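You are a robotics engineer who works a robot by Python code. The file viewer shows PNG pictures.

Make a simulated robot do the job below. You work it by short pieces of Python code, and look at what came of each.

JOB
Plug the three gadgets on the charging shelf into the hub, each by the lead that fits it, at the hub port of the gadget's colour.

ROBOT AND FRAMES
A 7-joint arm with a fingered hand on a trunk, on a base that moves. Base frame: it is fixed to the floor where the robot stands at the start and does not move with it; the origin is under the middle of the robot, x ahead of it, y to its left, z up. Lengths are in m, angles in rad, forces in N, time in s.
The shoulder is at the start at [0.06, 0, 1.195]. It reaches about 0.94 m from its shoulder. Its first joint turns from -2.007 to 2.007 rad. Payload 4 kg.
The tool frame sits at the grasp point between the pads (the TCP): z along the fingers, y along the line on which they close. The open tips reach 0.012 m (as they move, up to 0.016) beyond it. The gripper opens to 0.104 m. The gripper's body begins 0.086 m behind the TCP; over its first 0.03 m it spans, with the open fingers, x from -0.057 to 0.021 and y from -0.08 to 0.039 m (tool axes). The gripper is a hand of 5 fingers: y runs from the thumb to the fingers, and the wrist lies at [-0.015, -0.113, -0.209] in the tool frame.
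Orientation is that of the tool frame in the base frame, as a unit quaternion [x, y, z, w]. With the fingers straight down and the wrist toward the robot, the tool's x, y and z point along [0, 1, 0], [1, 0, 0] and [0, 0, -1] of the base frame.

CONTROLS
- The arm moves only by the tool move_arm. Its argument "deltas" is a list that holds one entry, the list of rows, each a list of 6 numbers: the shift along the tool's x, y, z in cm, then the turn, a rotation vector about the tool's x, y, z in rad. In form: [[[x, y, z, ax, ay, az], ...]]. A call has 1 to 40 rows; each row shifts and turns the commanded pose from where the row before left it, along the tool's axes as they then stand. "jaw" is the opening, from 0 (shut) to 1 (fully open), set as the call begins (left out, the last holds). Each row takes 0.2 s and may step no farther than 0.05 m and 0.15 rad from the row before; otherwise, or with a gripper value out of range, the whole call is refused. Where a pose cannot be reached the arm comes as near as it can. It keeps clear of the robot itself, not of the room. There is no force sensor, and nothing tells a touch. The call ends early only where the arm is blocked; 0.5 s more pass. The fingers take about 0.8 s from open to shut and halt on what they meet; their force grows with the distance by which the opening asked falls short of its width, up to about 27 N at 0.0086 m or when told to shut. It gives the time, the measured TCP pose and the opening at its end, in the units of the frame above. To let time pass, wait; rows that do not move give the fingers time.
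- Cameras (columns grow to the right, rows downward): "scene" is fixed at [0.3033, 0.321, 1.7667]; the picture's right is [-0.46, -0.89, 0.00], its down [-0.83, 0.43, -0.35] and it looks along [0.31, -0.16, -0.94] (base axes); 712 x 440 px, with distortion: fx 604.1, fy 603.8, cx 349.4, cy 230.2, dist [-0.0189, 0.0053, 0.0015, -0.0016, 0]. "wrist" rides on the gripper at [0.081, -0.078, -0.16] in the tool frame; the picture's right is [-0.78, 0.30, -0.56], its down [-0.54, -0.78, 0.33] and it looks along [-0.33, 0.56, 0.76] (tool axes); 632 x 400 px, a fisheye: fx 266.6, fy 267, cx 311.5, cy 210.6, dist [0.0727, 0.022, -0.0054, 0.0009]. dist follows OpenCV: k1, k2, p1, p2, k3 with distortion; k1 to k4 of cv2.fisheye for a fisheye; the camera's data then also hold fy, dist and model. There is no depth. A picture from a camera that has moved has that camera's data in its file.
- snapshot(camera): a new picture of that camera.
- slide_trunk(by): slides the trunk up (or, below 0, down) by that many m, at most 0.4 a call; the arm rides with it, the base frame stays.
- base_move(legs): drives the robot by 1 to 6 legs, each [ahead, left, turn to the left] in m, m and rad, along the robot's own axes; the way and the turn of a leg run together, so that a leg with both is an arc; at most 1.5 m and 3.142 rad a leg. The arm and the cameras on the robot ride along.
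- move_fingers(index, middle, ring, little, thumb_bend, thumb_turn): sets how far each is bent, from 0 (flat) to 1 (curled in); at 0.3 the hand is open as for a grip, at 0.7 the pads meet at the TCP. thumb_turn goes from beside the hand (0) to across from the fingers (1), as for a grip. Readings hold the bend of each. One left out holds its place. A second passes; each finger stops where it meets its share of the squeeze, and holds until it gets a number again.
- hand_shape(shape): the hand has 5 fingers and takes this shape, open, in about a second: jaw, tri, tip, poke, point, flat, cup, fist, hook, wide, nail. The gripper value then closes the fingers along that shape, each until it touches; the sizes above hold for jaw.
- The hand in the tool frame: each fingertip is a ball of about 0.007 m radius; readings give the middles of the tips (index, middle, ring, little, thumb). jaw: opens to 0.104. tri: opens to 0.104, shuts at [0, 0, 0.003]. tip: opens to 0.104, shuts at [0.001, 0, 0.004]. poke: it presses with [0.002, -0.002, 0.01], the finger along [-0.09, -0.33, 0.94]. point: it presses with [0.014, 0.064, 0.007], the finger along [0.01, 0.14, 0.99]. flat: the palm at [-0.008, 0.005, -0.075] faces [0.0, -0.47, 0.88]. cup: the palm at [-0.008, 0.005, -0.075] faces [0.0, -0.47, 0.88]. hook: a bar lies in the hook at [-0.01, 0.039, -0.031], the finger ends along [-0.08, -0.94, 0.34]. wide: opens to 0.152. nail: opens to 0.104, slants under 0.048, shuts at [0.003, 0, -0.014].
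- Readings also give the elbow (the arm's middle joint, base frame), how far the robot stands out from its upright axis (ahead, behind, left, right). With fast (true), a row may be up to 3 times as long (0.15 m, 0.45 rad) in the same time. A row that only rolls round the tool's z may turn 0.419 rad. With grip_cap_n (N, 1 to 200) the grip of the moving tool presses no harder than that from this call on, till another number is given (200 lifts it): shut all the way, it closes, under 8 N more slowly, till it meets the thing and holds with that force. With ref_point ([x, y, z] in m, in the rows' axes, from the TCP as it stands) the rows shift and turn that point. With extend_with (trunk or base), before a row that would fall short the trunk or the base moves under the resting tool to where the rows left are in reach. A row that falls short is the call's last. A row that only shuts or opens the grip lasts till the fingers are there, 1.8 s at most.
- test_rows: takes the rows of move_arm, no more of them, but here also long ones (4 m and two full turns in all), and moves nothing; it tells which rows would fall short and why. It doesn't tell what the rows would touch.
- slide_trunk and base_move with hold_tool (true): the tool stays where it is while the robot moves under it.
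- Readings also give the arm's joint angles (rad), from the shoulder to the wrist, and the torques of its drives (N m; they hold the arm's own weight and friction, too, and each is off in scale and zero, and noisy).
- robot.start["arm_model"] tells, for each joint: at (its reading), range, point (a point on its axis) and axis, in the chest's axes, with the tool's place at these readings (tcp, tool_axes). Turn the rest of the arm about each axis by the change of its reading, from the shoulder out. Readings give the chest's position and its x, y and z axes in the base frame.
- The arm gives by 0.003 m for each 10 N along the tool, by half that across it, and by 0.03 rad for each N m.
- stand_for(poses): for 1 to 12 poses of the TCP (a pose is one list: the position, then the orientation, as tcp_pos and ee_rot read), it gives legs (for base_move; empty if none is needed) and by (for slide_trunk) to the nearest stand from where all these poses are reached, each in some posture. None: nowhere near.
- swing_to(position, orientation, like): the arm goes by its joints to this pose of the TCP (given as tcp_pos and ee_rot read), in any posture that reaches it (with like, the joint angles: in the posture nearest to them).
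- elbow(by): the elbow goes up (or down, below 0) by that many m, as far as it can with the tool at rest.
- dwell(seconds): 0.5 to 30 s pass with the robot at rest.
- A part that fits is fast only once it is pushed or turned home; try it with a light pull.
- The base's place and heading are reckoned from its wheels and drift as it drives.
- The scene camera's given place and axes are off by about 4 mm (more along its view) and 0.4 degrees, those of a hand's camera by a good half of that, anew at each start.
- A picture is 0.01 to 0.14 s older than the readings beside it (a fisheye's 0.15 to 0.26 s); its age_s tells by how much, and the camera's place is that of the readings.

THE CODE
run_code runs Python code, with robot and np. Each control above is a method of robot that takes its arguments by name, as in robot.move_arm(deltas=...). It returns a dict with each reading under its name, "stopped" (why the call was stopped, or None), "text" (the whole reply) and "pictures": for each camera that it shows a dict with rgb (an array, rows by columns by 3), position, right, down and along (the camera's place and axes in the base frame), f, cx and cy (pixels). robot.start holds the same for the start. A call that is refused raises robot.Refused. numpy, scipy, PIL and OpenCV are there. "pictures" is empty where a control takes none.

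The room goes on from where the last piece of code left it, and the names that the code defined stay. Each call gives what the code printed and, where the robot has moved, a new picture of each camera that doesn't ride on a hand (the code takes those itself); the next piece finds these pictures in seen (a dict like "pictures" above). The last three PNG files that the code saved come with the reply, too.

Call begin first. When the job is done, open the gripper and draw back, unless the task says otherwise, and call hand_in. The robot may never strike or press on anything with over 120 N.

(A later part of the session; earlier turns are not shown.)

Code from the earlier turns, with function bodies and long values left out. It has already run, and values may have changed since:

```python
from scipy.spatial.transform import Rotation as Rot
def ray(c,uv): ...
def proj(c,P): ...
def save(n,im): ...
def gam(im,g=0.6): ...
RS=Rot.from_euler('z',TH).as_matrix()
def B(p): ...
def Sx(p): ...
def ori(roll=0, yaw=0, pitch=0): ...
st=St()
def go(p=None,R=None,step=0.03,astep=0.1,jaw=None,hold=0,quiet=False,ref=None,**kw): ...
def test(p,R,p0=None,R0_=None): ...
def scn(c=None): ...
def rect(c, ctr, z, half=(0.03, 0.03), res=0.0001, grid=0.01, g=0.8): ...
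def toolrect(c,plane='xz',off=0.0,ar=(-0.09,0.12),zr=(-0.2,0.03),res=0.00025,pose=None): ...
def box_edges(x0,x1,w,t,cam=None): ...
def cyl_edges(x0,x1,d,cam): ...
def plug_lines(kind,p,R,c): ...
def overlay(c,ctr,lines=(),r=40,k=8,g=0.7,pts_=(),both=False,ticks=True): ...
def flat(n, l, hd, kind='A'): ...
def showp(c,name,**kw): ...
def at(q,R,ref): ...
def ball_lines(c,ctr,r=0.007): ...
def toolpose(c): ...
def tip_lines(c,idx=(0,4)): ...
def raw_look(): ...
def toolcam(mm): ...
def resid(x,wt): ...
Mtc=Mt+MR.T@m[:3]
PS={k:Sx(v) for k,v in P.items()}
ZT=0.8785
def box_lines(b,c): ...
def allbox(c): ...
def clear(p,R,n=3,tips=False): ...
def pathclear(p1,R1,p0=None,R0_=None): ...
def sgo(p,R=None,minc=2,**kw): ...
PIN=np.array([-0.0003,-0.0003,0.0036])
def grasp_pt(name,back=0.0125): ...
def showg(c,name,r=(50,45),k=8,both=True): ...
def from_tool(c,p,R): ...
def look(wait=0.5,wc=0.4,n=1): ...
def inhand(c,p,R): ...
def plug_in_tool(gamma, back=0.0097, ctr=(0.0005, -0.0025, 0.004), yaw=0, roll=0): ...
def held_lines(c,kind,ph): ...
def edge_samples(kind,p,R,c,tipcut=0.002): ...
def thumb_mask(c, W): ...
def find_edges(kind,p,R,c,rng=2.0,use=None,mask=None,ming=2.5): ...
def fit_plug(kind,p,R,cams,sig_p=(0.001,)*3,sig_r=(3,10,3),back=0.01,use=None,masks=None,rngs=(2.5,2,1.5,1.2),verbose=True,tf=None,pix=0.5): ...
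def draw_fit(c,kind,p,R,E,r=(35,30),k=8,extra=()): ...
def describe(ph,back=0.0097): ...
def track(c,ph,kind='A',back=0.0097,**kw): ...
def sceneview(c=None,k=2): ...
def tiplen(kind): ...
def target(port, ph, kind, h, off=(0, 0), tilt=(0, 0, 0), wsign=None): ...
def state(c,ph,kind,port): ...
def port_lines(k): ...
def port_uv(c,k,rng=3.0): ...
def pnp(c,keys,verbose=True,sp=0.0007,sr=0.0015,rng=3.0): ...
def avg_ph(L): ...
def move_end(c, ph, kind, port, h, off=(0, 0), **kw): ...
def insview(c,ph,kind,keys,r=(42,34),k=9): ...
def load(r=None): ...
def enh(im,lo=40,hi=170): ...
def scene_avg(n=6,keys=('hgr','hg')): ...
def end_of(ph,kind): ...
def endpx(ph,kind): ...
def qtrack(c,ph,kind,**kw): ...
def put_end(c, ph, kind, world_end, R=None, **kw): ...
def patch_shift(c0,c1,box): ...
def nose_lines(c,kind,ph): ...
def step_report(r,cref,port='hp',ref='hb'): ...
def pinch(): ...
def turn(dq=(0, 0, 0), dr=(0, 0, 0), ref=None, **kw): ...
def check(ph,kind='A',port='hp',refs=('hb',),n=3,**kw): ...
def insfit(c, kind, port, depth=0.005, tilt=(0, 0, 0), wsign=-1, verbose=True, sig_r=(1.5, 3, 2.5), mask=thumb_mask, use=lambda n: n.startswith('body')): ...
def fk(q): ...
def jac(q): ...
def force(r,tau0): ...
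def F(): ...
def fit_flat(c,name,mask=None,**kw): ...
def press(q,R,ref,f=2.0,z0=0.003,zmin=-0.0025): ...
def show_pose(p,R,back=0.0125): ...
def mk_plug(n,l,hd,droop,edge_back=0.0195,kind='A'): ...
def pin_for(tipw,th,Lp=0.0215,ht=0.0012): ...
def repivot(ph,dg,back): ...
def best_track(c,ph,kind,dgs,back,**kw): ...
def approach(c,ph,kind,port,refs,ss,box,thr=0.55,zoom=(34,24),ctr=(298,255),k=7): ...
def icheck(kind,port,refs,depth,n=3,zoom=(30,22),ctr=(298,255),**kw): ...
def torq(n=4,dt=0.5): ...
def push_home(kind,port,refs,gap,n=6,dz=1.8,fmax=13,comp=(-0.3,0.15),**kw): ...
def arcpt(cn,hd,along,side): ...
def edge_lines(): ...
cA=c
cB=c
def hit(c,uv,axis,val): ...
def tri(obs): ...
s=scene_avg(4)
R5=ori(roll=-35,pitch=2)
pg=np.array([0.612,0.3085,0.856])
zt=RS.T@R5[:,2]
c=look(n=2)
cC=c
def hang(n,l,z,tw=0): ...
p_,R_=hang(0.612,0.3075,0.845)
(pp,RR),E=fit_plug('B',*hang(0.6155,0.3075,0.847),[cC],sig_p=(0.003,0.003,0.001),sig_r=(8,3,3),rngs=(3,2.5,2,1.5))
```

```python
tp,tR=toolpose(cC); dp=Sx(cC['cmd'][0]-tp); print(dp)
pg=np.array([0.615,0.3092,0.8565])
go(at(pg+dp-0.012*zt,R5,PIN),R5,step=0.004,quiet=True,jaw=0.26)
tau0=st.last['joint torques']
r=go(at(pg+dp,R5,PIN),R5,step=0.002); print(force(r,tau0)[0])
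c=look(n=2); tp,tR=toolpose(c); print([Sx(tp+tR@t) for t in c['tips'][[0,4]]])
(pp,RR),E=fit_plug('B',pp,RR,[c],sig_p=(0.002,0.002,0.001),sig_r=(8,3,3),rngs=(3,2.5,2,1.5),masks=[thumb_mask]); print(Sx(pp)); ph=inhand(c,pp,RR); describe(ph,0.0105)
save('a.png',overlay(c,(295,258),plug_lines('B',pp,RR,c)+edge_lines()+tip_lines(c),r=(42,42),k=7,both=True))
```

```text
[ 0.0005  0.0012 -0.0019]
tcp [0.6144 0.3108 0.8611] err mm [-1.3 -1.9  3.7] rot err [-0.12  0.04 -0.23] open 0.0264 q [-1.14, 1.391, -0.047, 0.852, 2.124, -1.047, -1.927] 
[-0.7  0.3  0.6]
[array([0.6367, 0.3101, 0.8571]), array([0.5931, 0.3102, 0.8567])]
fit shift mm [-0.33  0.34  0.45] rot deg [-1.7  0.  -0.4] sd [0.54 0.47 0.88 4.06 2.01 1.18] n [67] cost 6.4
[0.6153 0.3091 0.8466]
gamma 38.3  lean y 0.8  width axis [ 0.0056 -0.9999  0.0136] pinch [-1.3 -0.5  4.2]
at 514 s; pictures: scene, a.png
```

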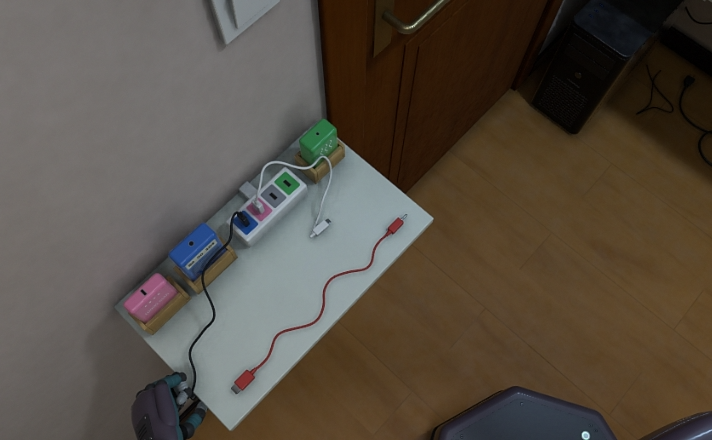

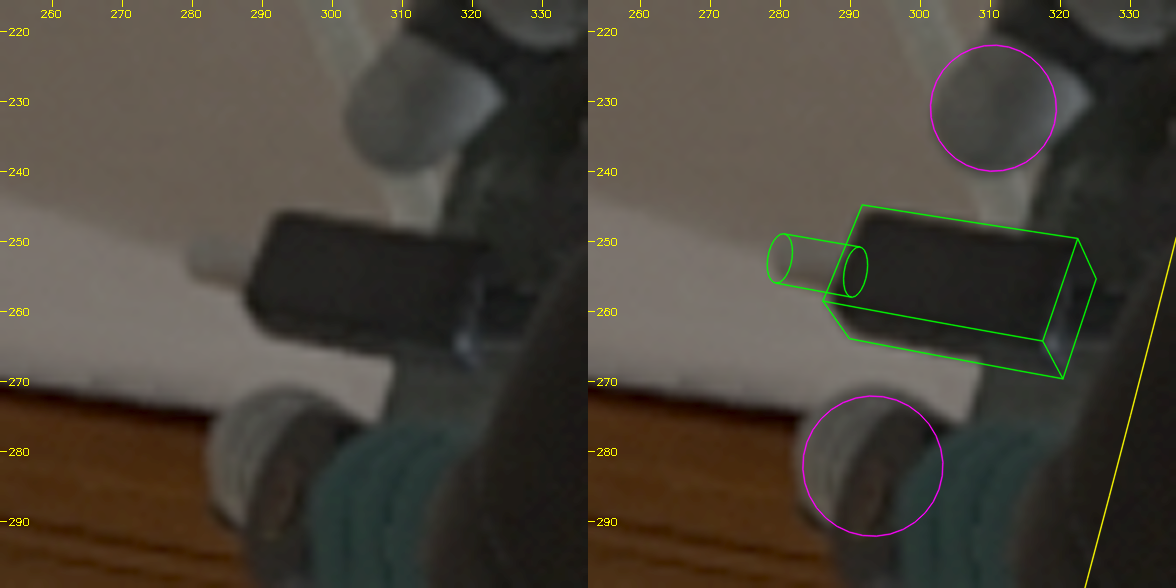

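```python
r=turn((0,-1.3,0.7)); print(force(r,tau0)[0])
r=turn(jaw=0,grip_cap_n=4,hold=8); print(r['opening'],r['fingertips'][0],r['fingertips'][4],force(r,tau0)[0])
c=look(n=2); ph,im1=track(c,ph,'B',back=0.0105)
r=turn(jaw=0,grip_cap_n=10,hold=4); print(r['opening'],r['fingertips'][0],r['fingertips'][4],force(r,tau0)[0])
c=look(n=2); ph,im2=track(c,ph,'B',back=0.0105)
save('a.png',np.hstack([im1,im2]))
```

```text
[-0.4  0.8 -0.1]
0.0081 [0.0014, 0.0099, 0.0051] [0.001, -0.0141, 0.0032] [-0.3  0.7 -1.1]
fit shift mm [0.86 0.12 0.52] rot deg [0.2 0.5 3.6] sd [0.46 0.41 0.78 2.74 2.22 1.24] n [49] cost 5.8
gamma 37.9  lean y -2.7  width axis [-0.0297 -0.9988 -0.0377] pinch [-0.3 -0.6  4.5]
0.007 [0.0014, 0.0099, 0.0051] [0.001, -0.0141, 0.0032] [-0.7  0.7 -0.5]
fit shift mm [ 0.09 -0.25  0.19] rot deg [-0.7  0.1  0.2] sd [0.43 0.44 0.77 2.57 2.17 1.2 ] n [49] cost 3.7
gamma 37.8  lean y -3.0  width axis [-0.0421 -0.9986 -0.0325] pinch [-0.1 -0.4  4.5]
at 518 s; pictures: scene, a.png
```

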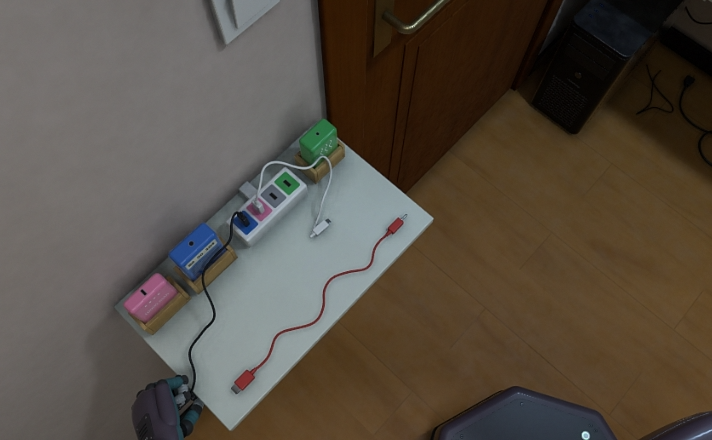

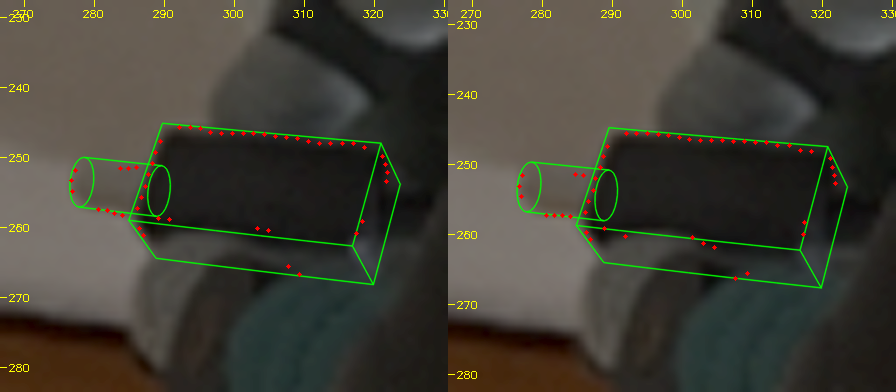

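```python
r=turn((0,4,0),step=0.002); r=turn((0,0,60),step=0.008)
c=look(n=1); ph=qtrack(c,ph,'B'); describe(ph,0.0105)
pT,RT=target('bport',ph,'B',0.012); print(pT,clear(pT,RT,n=4)); pT0,_=target('bport',ph,'B',-0.0095); print(clear(pT0,RT,n=4,tips=True))
print(test(pT,RT))
save('a.png',gam(c['rgb'],0.7))
```

```text
gamma 37.9  lean y -3.0  width axis [-0.0455 -0.9985 -0.0315] pinch [-0.  -0.3  4.4]
[0.7345 0.1637 1.0247] [(14.2, 'ipip', 'wall'), (18.8, 'iprox', 'wall'), (20.0, 'mpip', 'wall'), (20.5, 'mmcp', 'wall')]
[(2.1, 'tt', 'blue'), (2.6, 'it', 'blue'), (14.2, 'ipip', 'wall'), (15.6, 'idip', 'blue')]
every row is in reach
fingertips at the last pose, as now bent (base frame): [[0.65, 0.394, 1.024], [0.626, 0.417, 1.077], [0.626, 0.409, 1.093], [0.626, 0.402, 1.104], [0.627, 0.389, 1.024]]
at 522 s; pictures: scene, a.png
```

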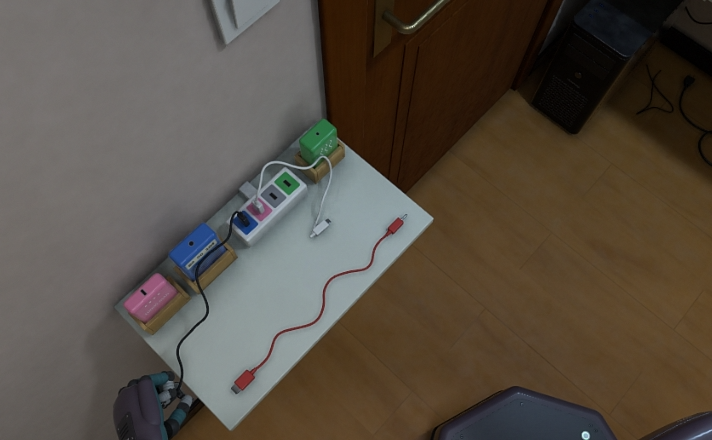

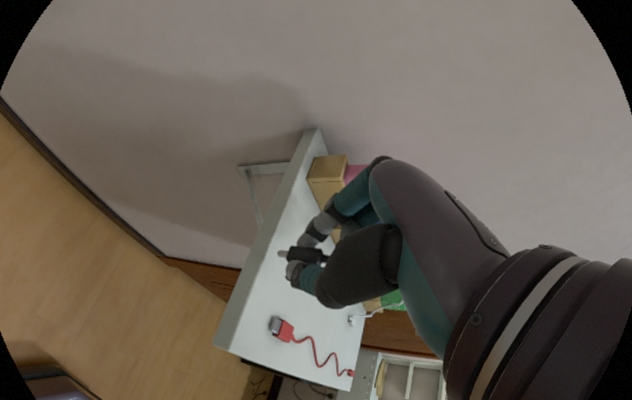

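```python
sgo([0.625,0.28,0.98],RT,step=0.012,quiet=True)
sgo([0.65,0.21,1.035],RT,step=0.012,quiet=True)
s1=sceneview(k=2)
sgo([0.70,0.168,1.04],RT,step=0.01,quiet=True)
c=look(n=2); ph=qtrack(c,ph,'B'); describe(ph,0.0105)
save('a.png',np.hstack([s1,sceneview(k=2)])); save('b.png',overlay(c,(298,240),held_lines(c,'B',ph)+port_lines('bport')+port_lines('pport'),r=(70,60),k=5,both=True))
```

```text
gamma 38.8  lean y -3.2  width axis [-0.0516 -0.9982 -0.0302] pinch [-0.7 -0.6  4.1]
at 528 s; pictures: scene, a.png, b.png
```

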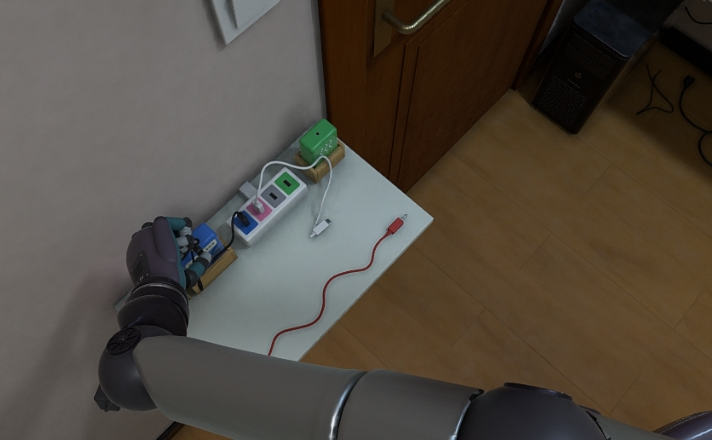

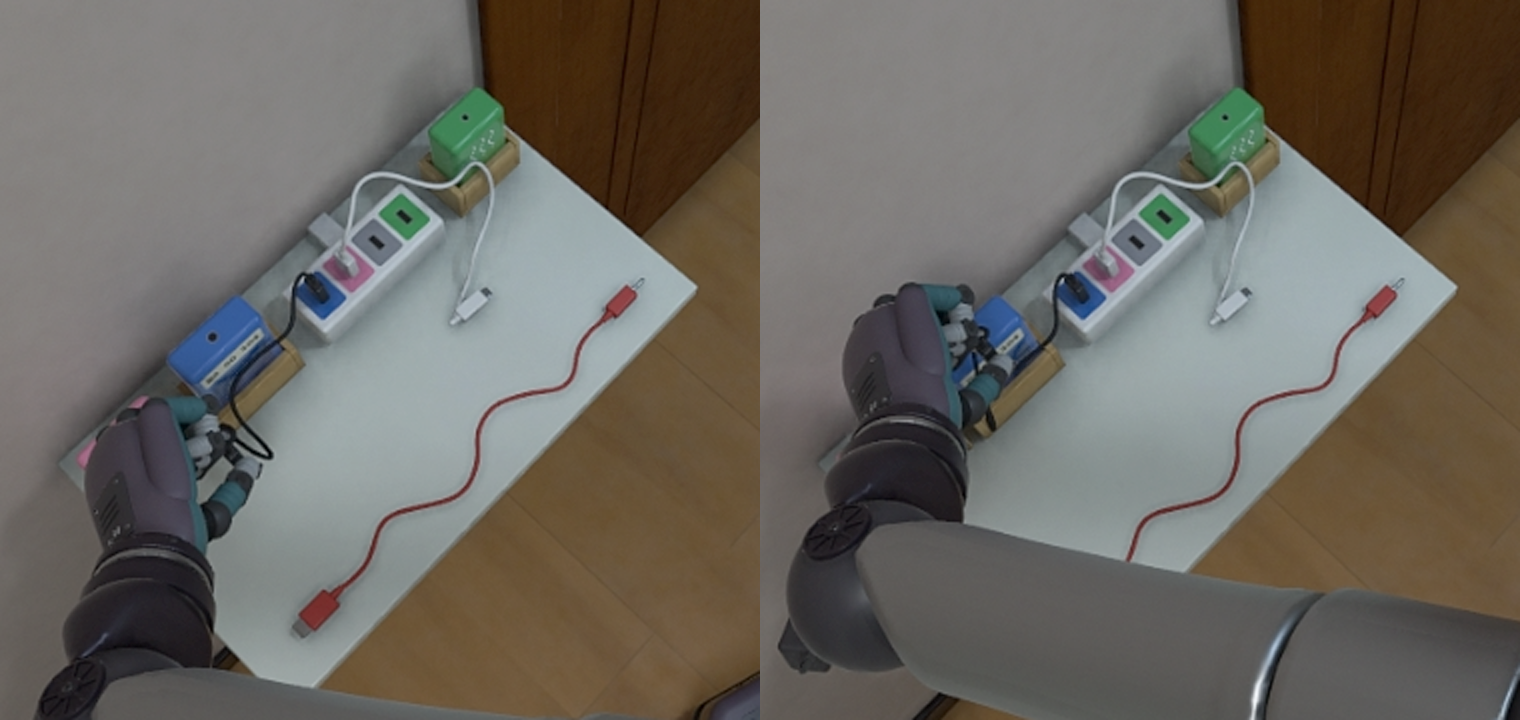

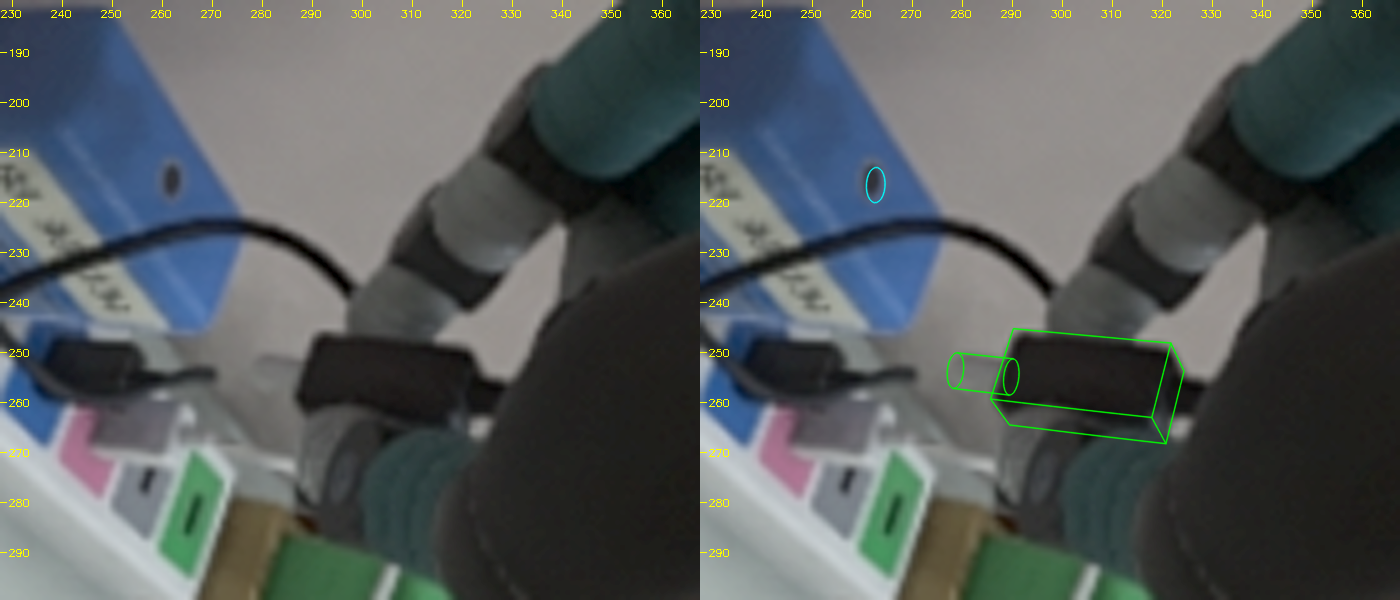

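```python
cD=c
save('a.png',overlay(c,(260,240),(),r=(130,100),k=5,g=0.6))
s=scene_avg(4); save('b.png',overlay(s,B([0.71,0.16,1.0]),port_lines('bport'),r=(60,55),k=9,g=0.6))
```

```text
scene offset px [0.05 0.05]
at 528 s; pictures: a.png, b.png
```

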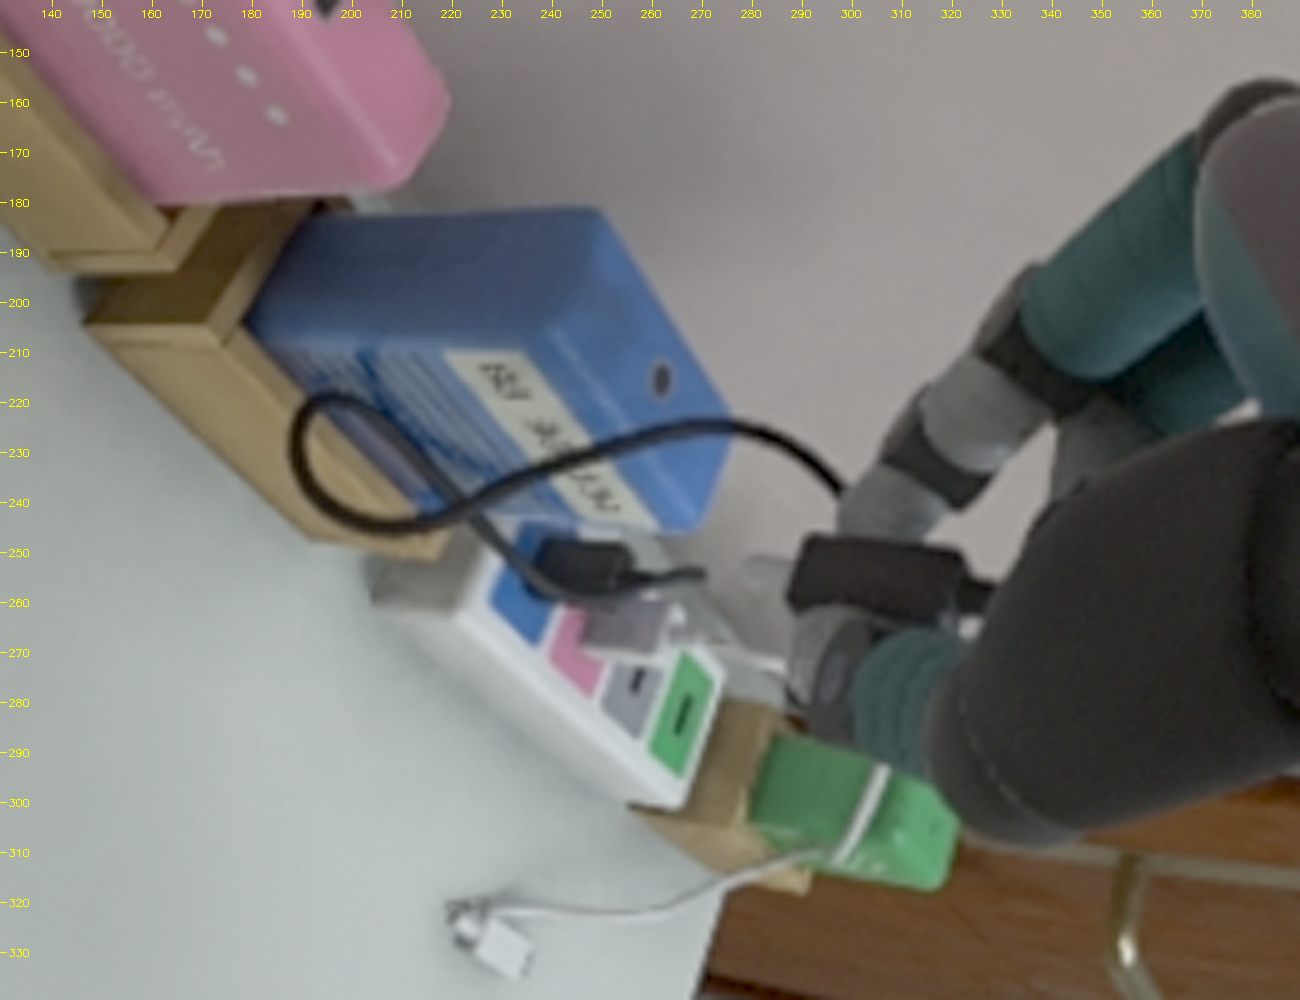

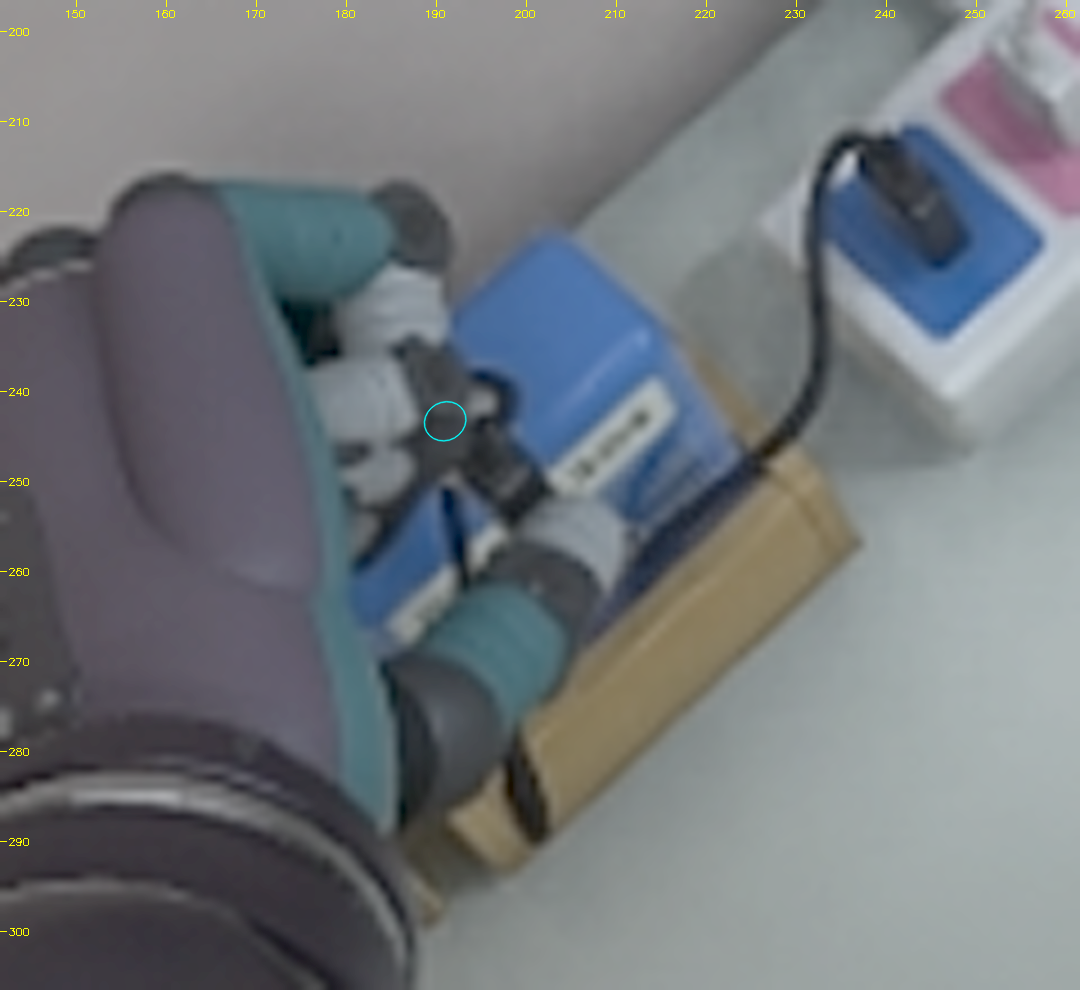

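```python
print(test([0.705,0.19,1.14],RT))
sgo([0.69,0.19,1.09],RT,step=0.012,quiet=True)
c1=look(n=1)
sgo([0.705,0.195,1.145],RT,step=0.012,quiet=True)
c=look(n=2); ph=qtrack(c,ph,'B'); describe(ph,0.0105)
save('a.png',np.hstack([overlay(cc,(250,250),(),r=(110,90),k=3,g=0.6) for cc in (c1,c)]))
```

```text
every row is in reach
fingertips at the last pose, as now bent (base frame): [[0.613, 0.41, 1.14], [0.59, 0.432, 1.192], [0.589, 0.424, 1.208], [0.59, 0.417, 1.219], [0.59, 0.402, 1.14]]
gamma 38.0  lean y -3.5  width axis [-0.0597 -0.9977 -0.0312] pinch [-0.7 -0.6  4. ]
at 532 s; pictures: scene, a.png
```

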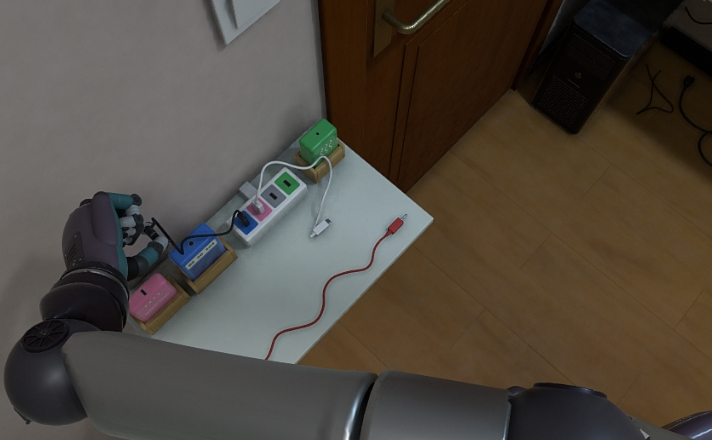

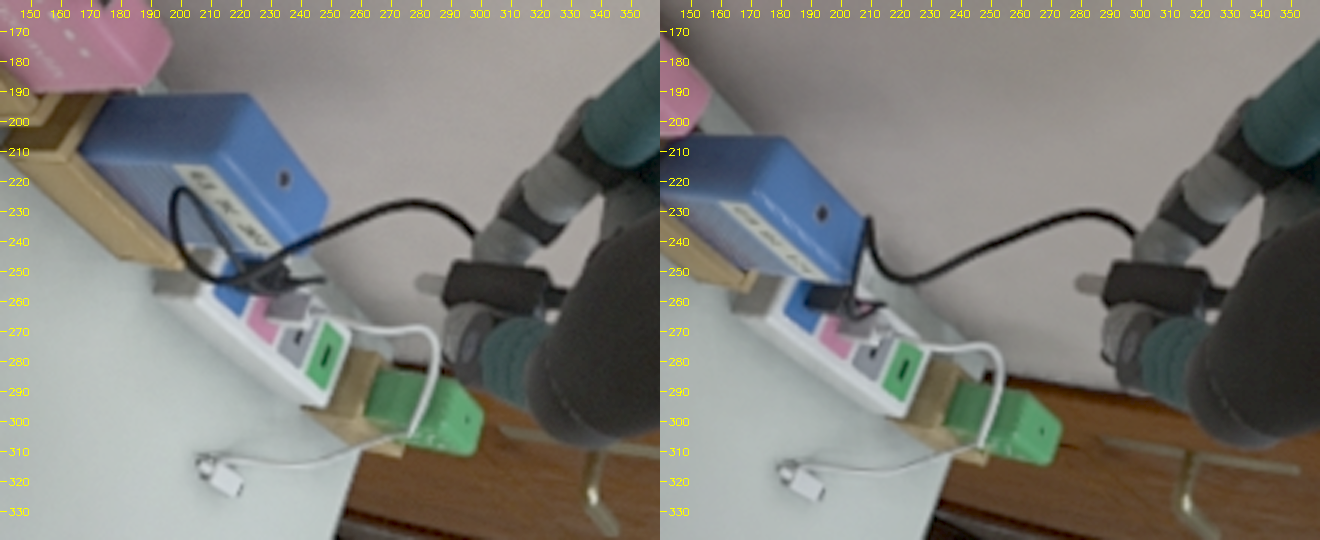

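```python
ims=[]
for p in ([0.725,0.125,1.13],[0.73,0.11,1.09],[0.73,0.11,1.055]):
    sgo(p,RT,step=0.012,quiet=True); c=look(n=1); ims.append(overlay(c,(260,230),(),r=(85,85),k=3,g=0.6))
save('a.png',np.hstack(ims)); save('b.png',sceneview(k=3))
```

```text
at 538 s; pictures: scene, a.png, b.png
```

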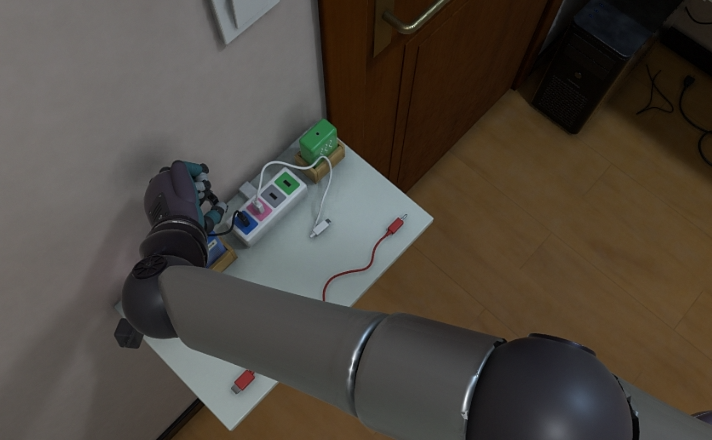

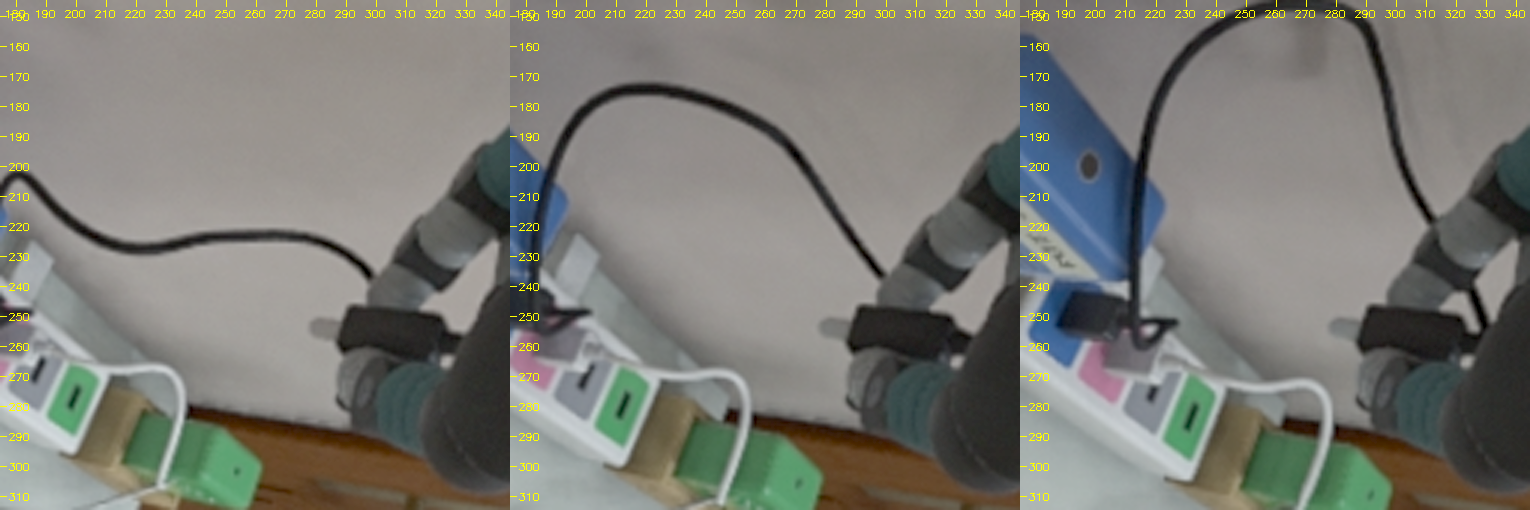

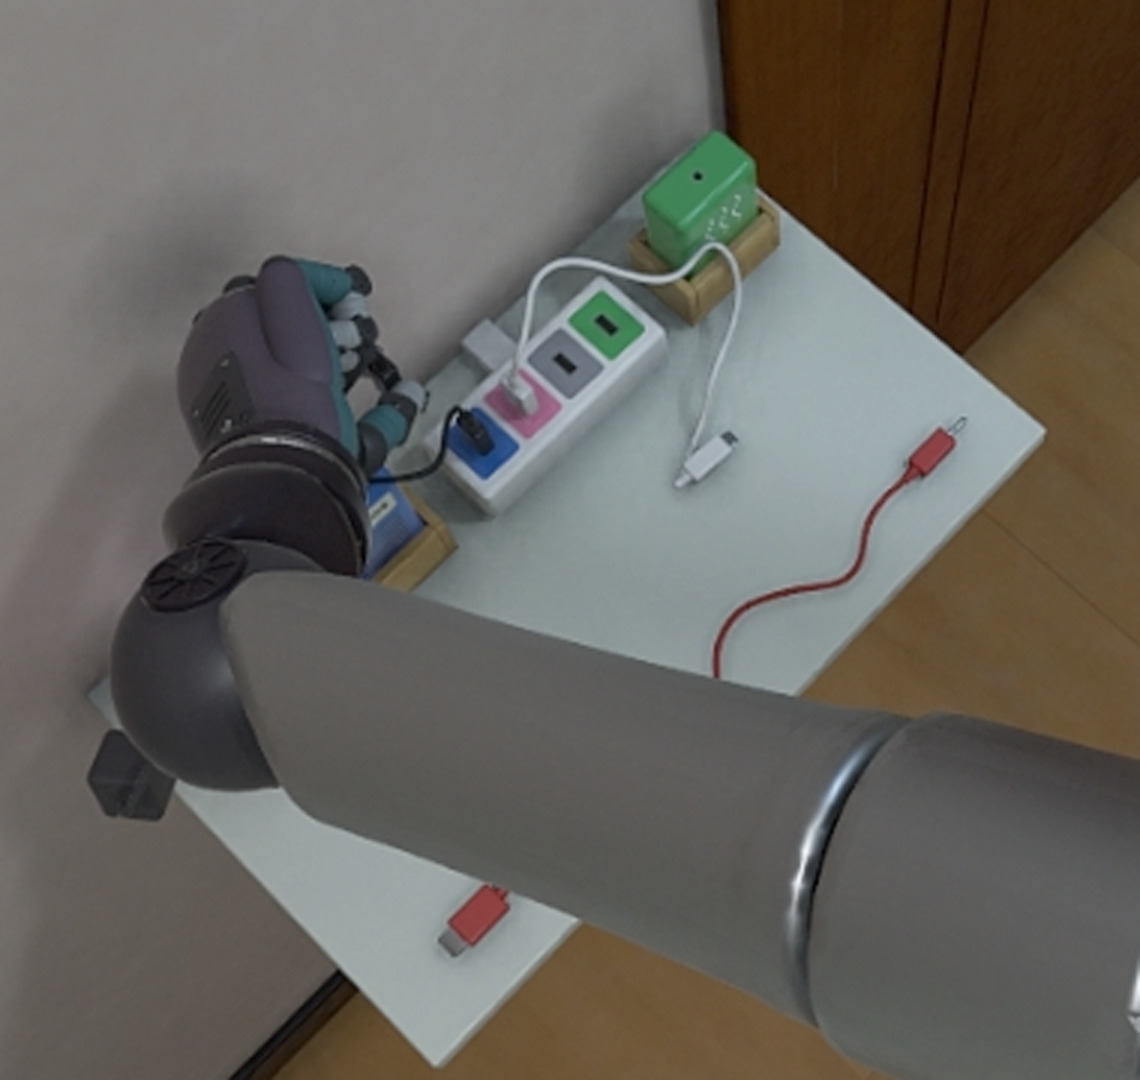

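```python
ims=[]
for p in ([0.732,0.125,1.04],[0.7345,0.145,1.035],[0.7345,0.165,1.032]):
    sgo(p,RT,step=0.006,quiet=True); c=look(n=1); ims.append(overlay(c,(260,210),(),r=(85,85),k=3,g=0.6))
save('a.png',np.hstack(ims)); save('b.png',gam(c['rgb'],0.7))
```

```text
at 543 s; pictures: scene, a.png, b.png
```

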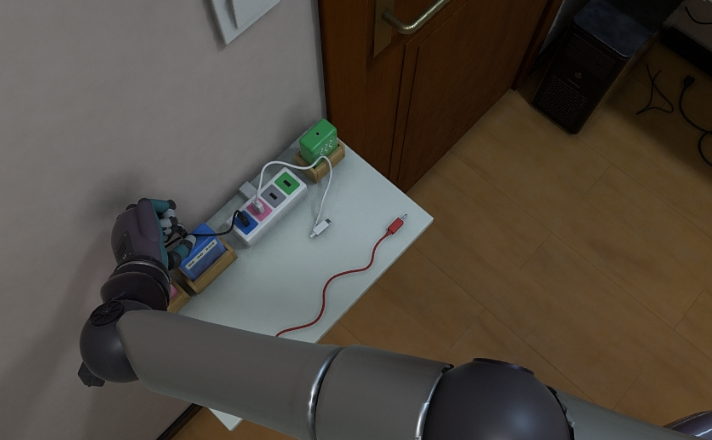

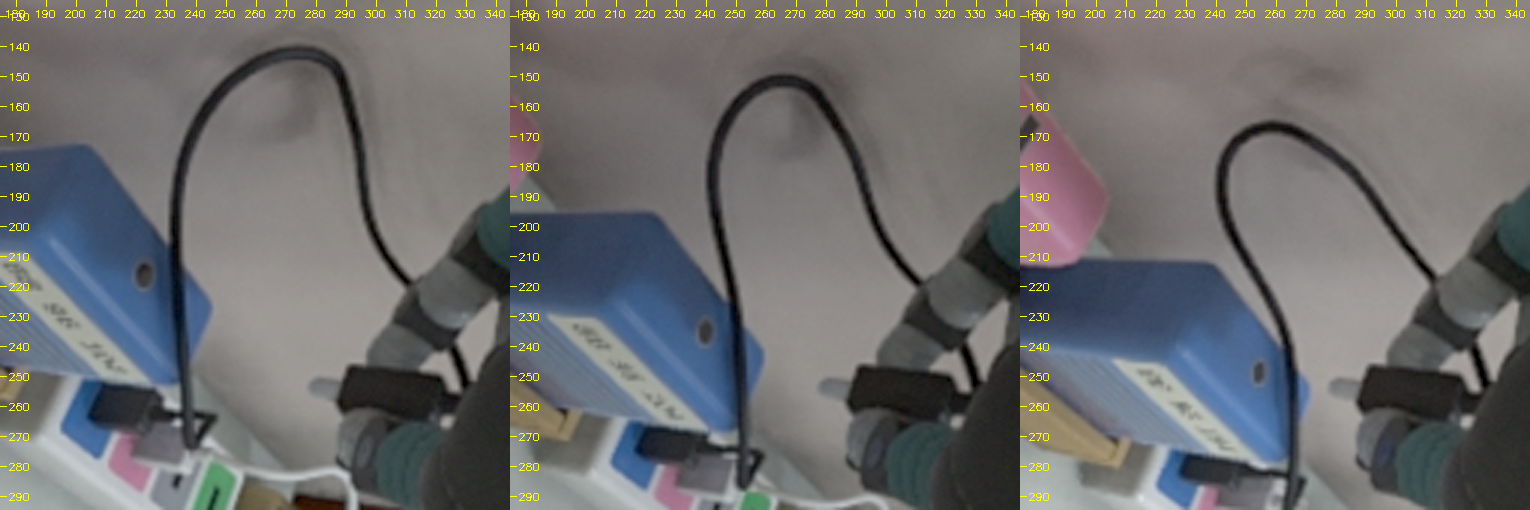

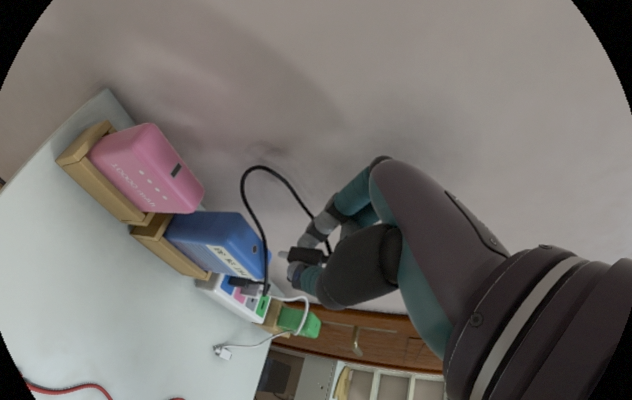

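```python
c=look(n=3,wait=0); c=pnp(c,['bport','pport'])
s=scene_avg(4)
save('a.png',overlay(s,B([0.74,0.16,0.99]),port_lines('bport'),r=(45,30),k=12,g=0.6))
save('b.png',overlay(c,(270,240),port_lines('bport')+held_lines(c,'B',ph),r=(50,60),k=8,g=0.6))
```

```text
pnp shift mm [-0.42 -1.5   0.53] rot [ 0.02  0.   -0.04] res {'bport': [-0.2, 0.2], 'pport': [0.2, -0.0]}
scene offset px [0.05 0.05]
at 543 s; pictures: a.png, b.png
```

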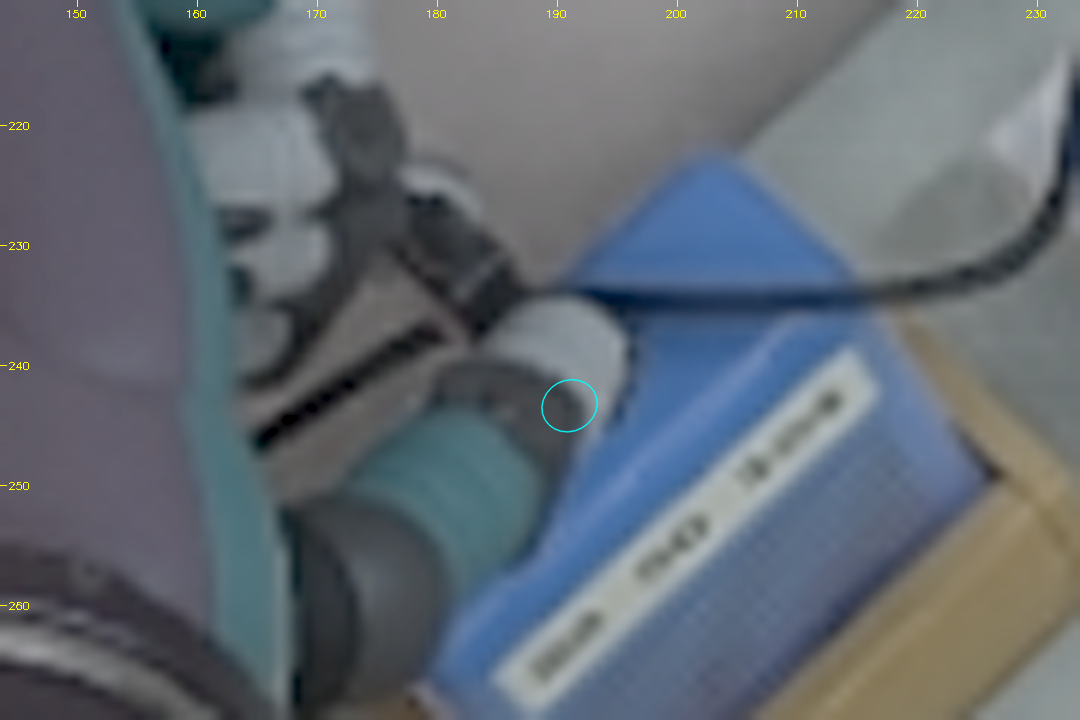

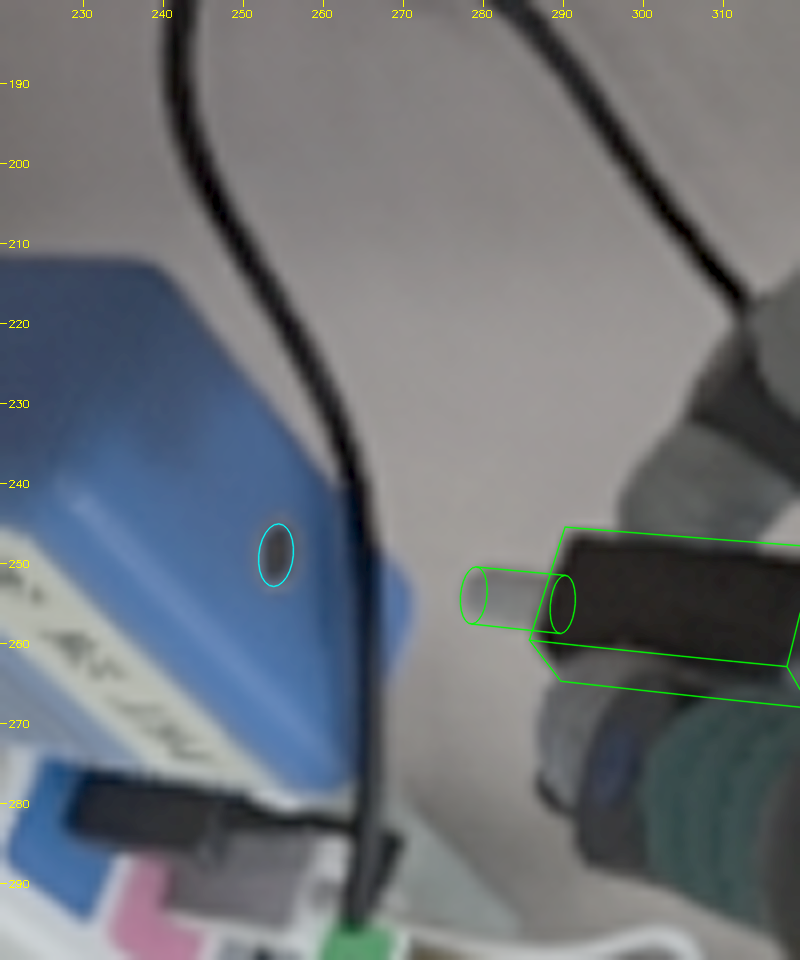

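```python
def curve3(cA_,ptsA,cB_,ptsB):
    pb=np.array(ptsB,float); t=np.linspace(0,len(pb)-1,300); fine=np.stack([np.interp(t,range(len(pb)),pb[:,i]) for i in (0,1)],1); rb=[ray(cB_,u) for u in fine]; out=[]
    for u in ptsA:
        o,d=ray(cA_,u); best=None
        for o2,d2 in rb:
            n_=np.cross(d,d2); dist=abs((o2-o)@n_)/np.linalg.norm(n_)
            if best is None or dist<best[0]: best=(dist,np.linalg.lstsq(np.stack([d,-d2],1),o2-o,rcond=None)[0][0])
        out.append((Sx(o+d*best[1]),best[0]))
    return out
for X,e in curve3(s,[(222,233.5),(212,234.3),(205,234.5),(198,234.5),(193,234.3),(178,238),(171,242.5),(166,246)],c,[(264,295),(266,275),(266,255),(264.5,240),(260,228),(252,213),(245,201),(242,190),(243,178)]): print(np.round((X-PS['bport'])*1000,1),round(e*1000,2))
```

```text
[-20.  -38.9  -1.3] 0.09
[-12.3 -28.4   2.1] 0.02
[ -6.  -21.5   3.4] 0.16
[  0.8 -14.9   4. ] 0.07
[  6.2 -10.5   3.5] 0.1
[18.9  7.  -0.3] 0.03
[21.4 17.8 -1.1] 0.02
[22.8 25.8 -1.7] 0.03
at 543 s; pictures: none, as the robot has not moved
```

```python
ph,im=track(c,ph,'B',back=0.0105,sig_p=(0.0007,)*3,sig_r=(2,3,2)); state(c,ph,'B','bport')
tp,tR=toolpose(c); L=plug_lines('B',tp+tR@ph[0],tR@ph[1],s)
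def balls(cam,c):
    tp,tR=toolpose(c); out=[]
    for t in c['tips'][[0,4]]:
        w=tp+tR@t; d=w-cam['position']; d/=np.linalg.norm(d); u=np.cross(d,[1,0,0]); u/=np.linalg.norm(u); v=np.cross(d,u)
        out.append((np.array([w+0.007*(np.cos(a)*u+np.sin(a)*v) for a in np.linspace(0,2*np.pi,30)]),(255,0,255)))
    return out
save('a.png',overlay(s,(183,233),L+balls(s,c),r=(18,18),k=18,g=0.5,both=True)); save('b.png',im)
```

```text
fit shift mm [-0.07  0.06  0.09] rot deg [-0.2 -1.  -0.4] sd [0.3  0.3  0.55 1.91 1.67 0.92] n [49] cost 3.6
gamma 38.9  lean y -3.2  width axis [-0.0582 -0.998  -0.0244] pinch [-0.7 -0.7  3.9]
end rel port mm [-1.04 -1.3  22.39] axis tilt n,l deg [-0.2  1.2] twist 0.8
at 543 s; pictures: a.png, b.png
```

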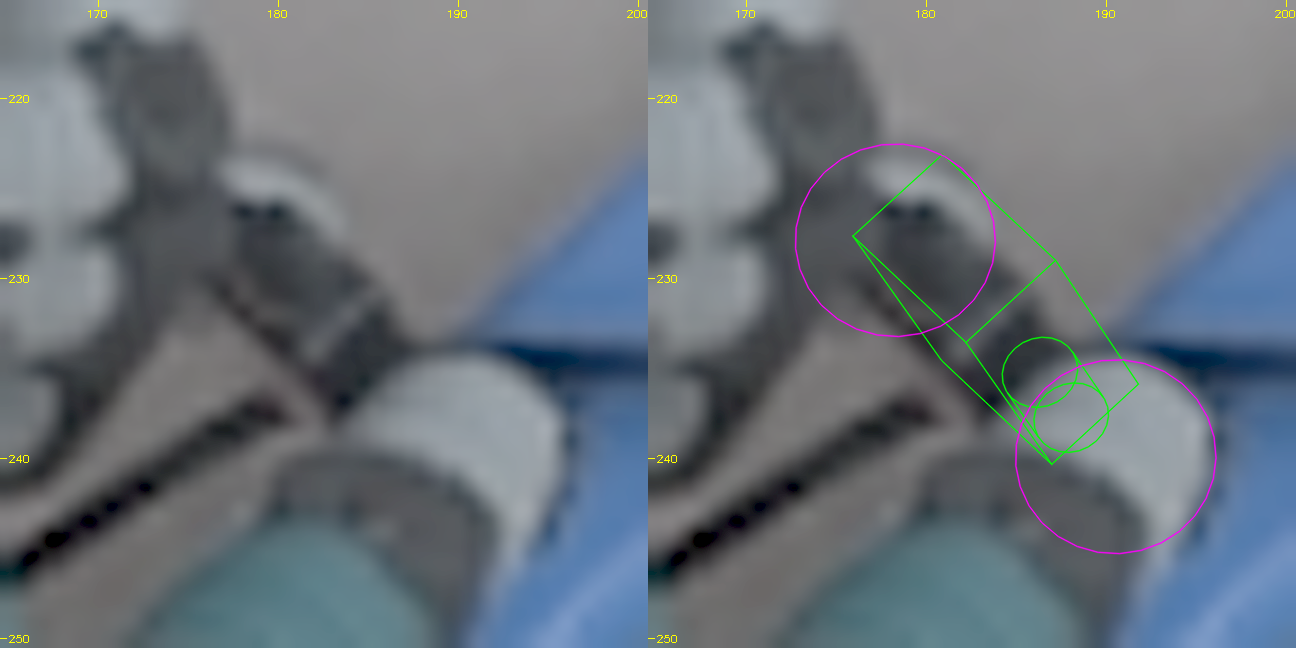

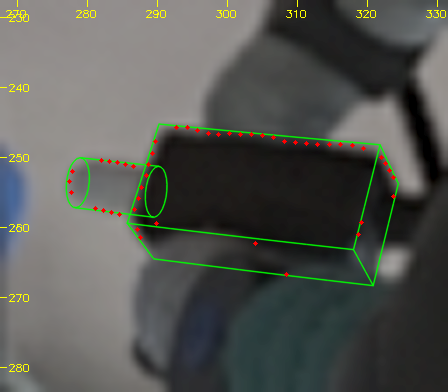

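```python
def toward(ph,kind,d):
    v=Mtc-end_of(ph,kind); v/=np.linalg.norm(v); return (ph[0]+d*v,ph[1])
ph0=ph; ph=toward(ph0,'B',0.003); describe(ph,0.008)
pT,RT=target('bport',ph,'B',0.0); v=RS.T@RT@(Mtc-end_of(ph,'B')); v/=np.linalg.norm(v); print(v)
put_end(c,ph,'B',PS['bport']+0.012*v+[0,0,0.004],R=RT,step=0.004,quiet=True)
r=turn((0,0,-4)); tau0=r['joint torques']
c=look(n=2,wc=0.6); c=pnp(c,['bport','pport']); state(c,ph,'B','bport'); print(0.012*v)
save('a.png',overlay(c,(285,252),port_lines('bport')+held_lines(c,'B',ph),r=(34,26),k=9,g=0.55,both=True))
```

```text
gamma 38.9  lean y -3.2  width axis [-0.0582 -0.998  -0.0244] pinch [ 1.9 -2.   3.2]
[-0.3812  0.807   0.451 ]
pnp shift mm [-0.12 -2.16  0.93] rot [-0.01  0.01  0.05] res {'bport': [0.1, -0.2], 'pport': [0.1, 0.3]}
end rel port mm [-4.64  9.51  5.77] axis tilt n,l deg [-0.  0.] twist -0.1
[-0.0046  0.0097  0.0054]
at 546 s; pictures: scene, a.png
```

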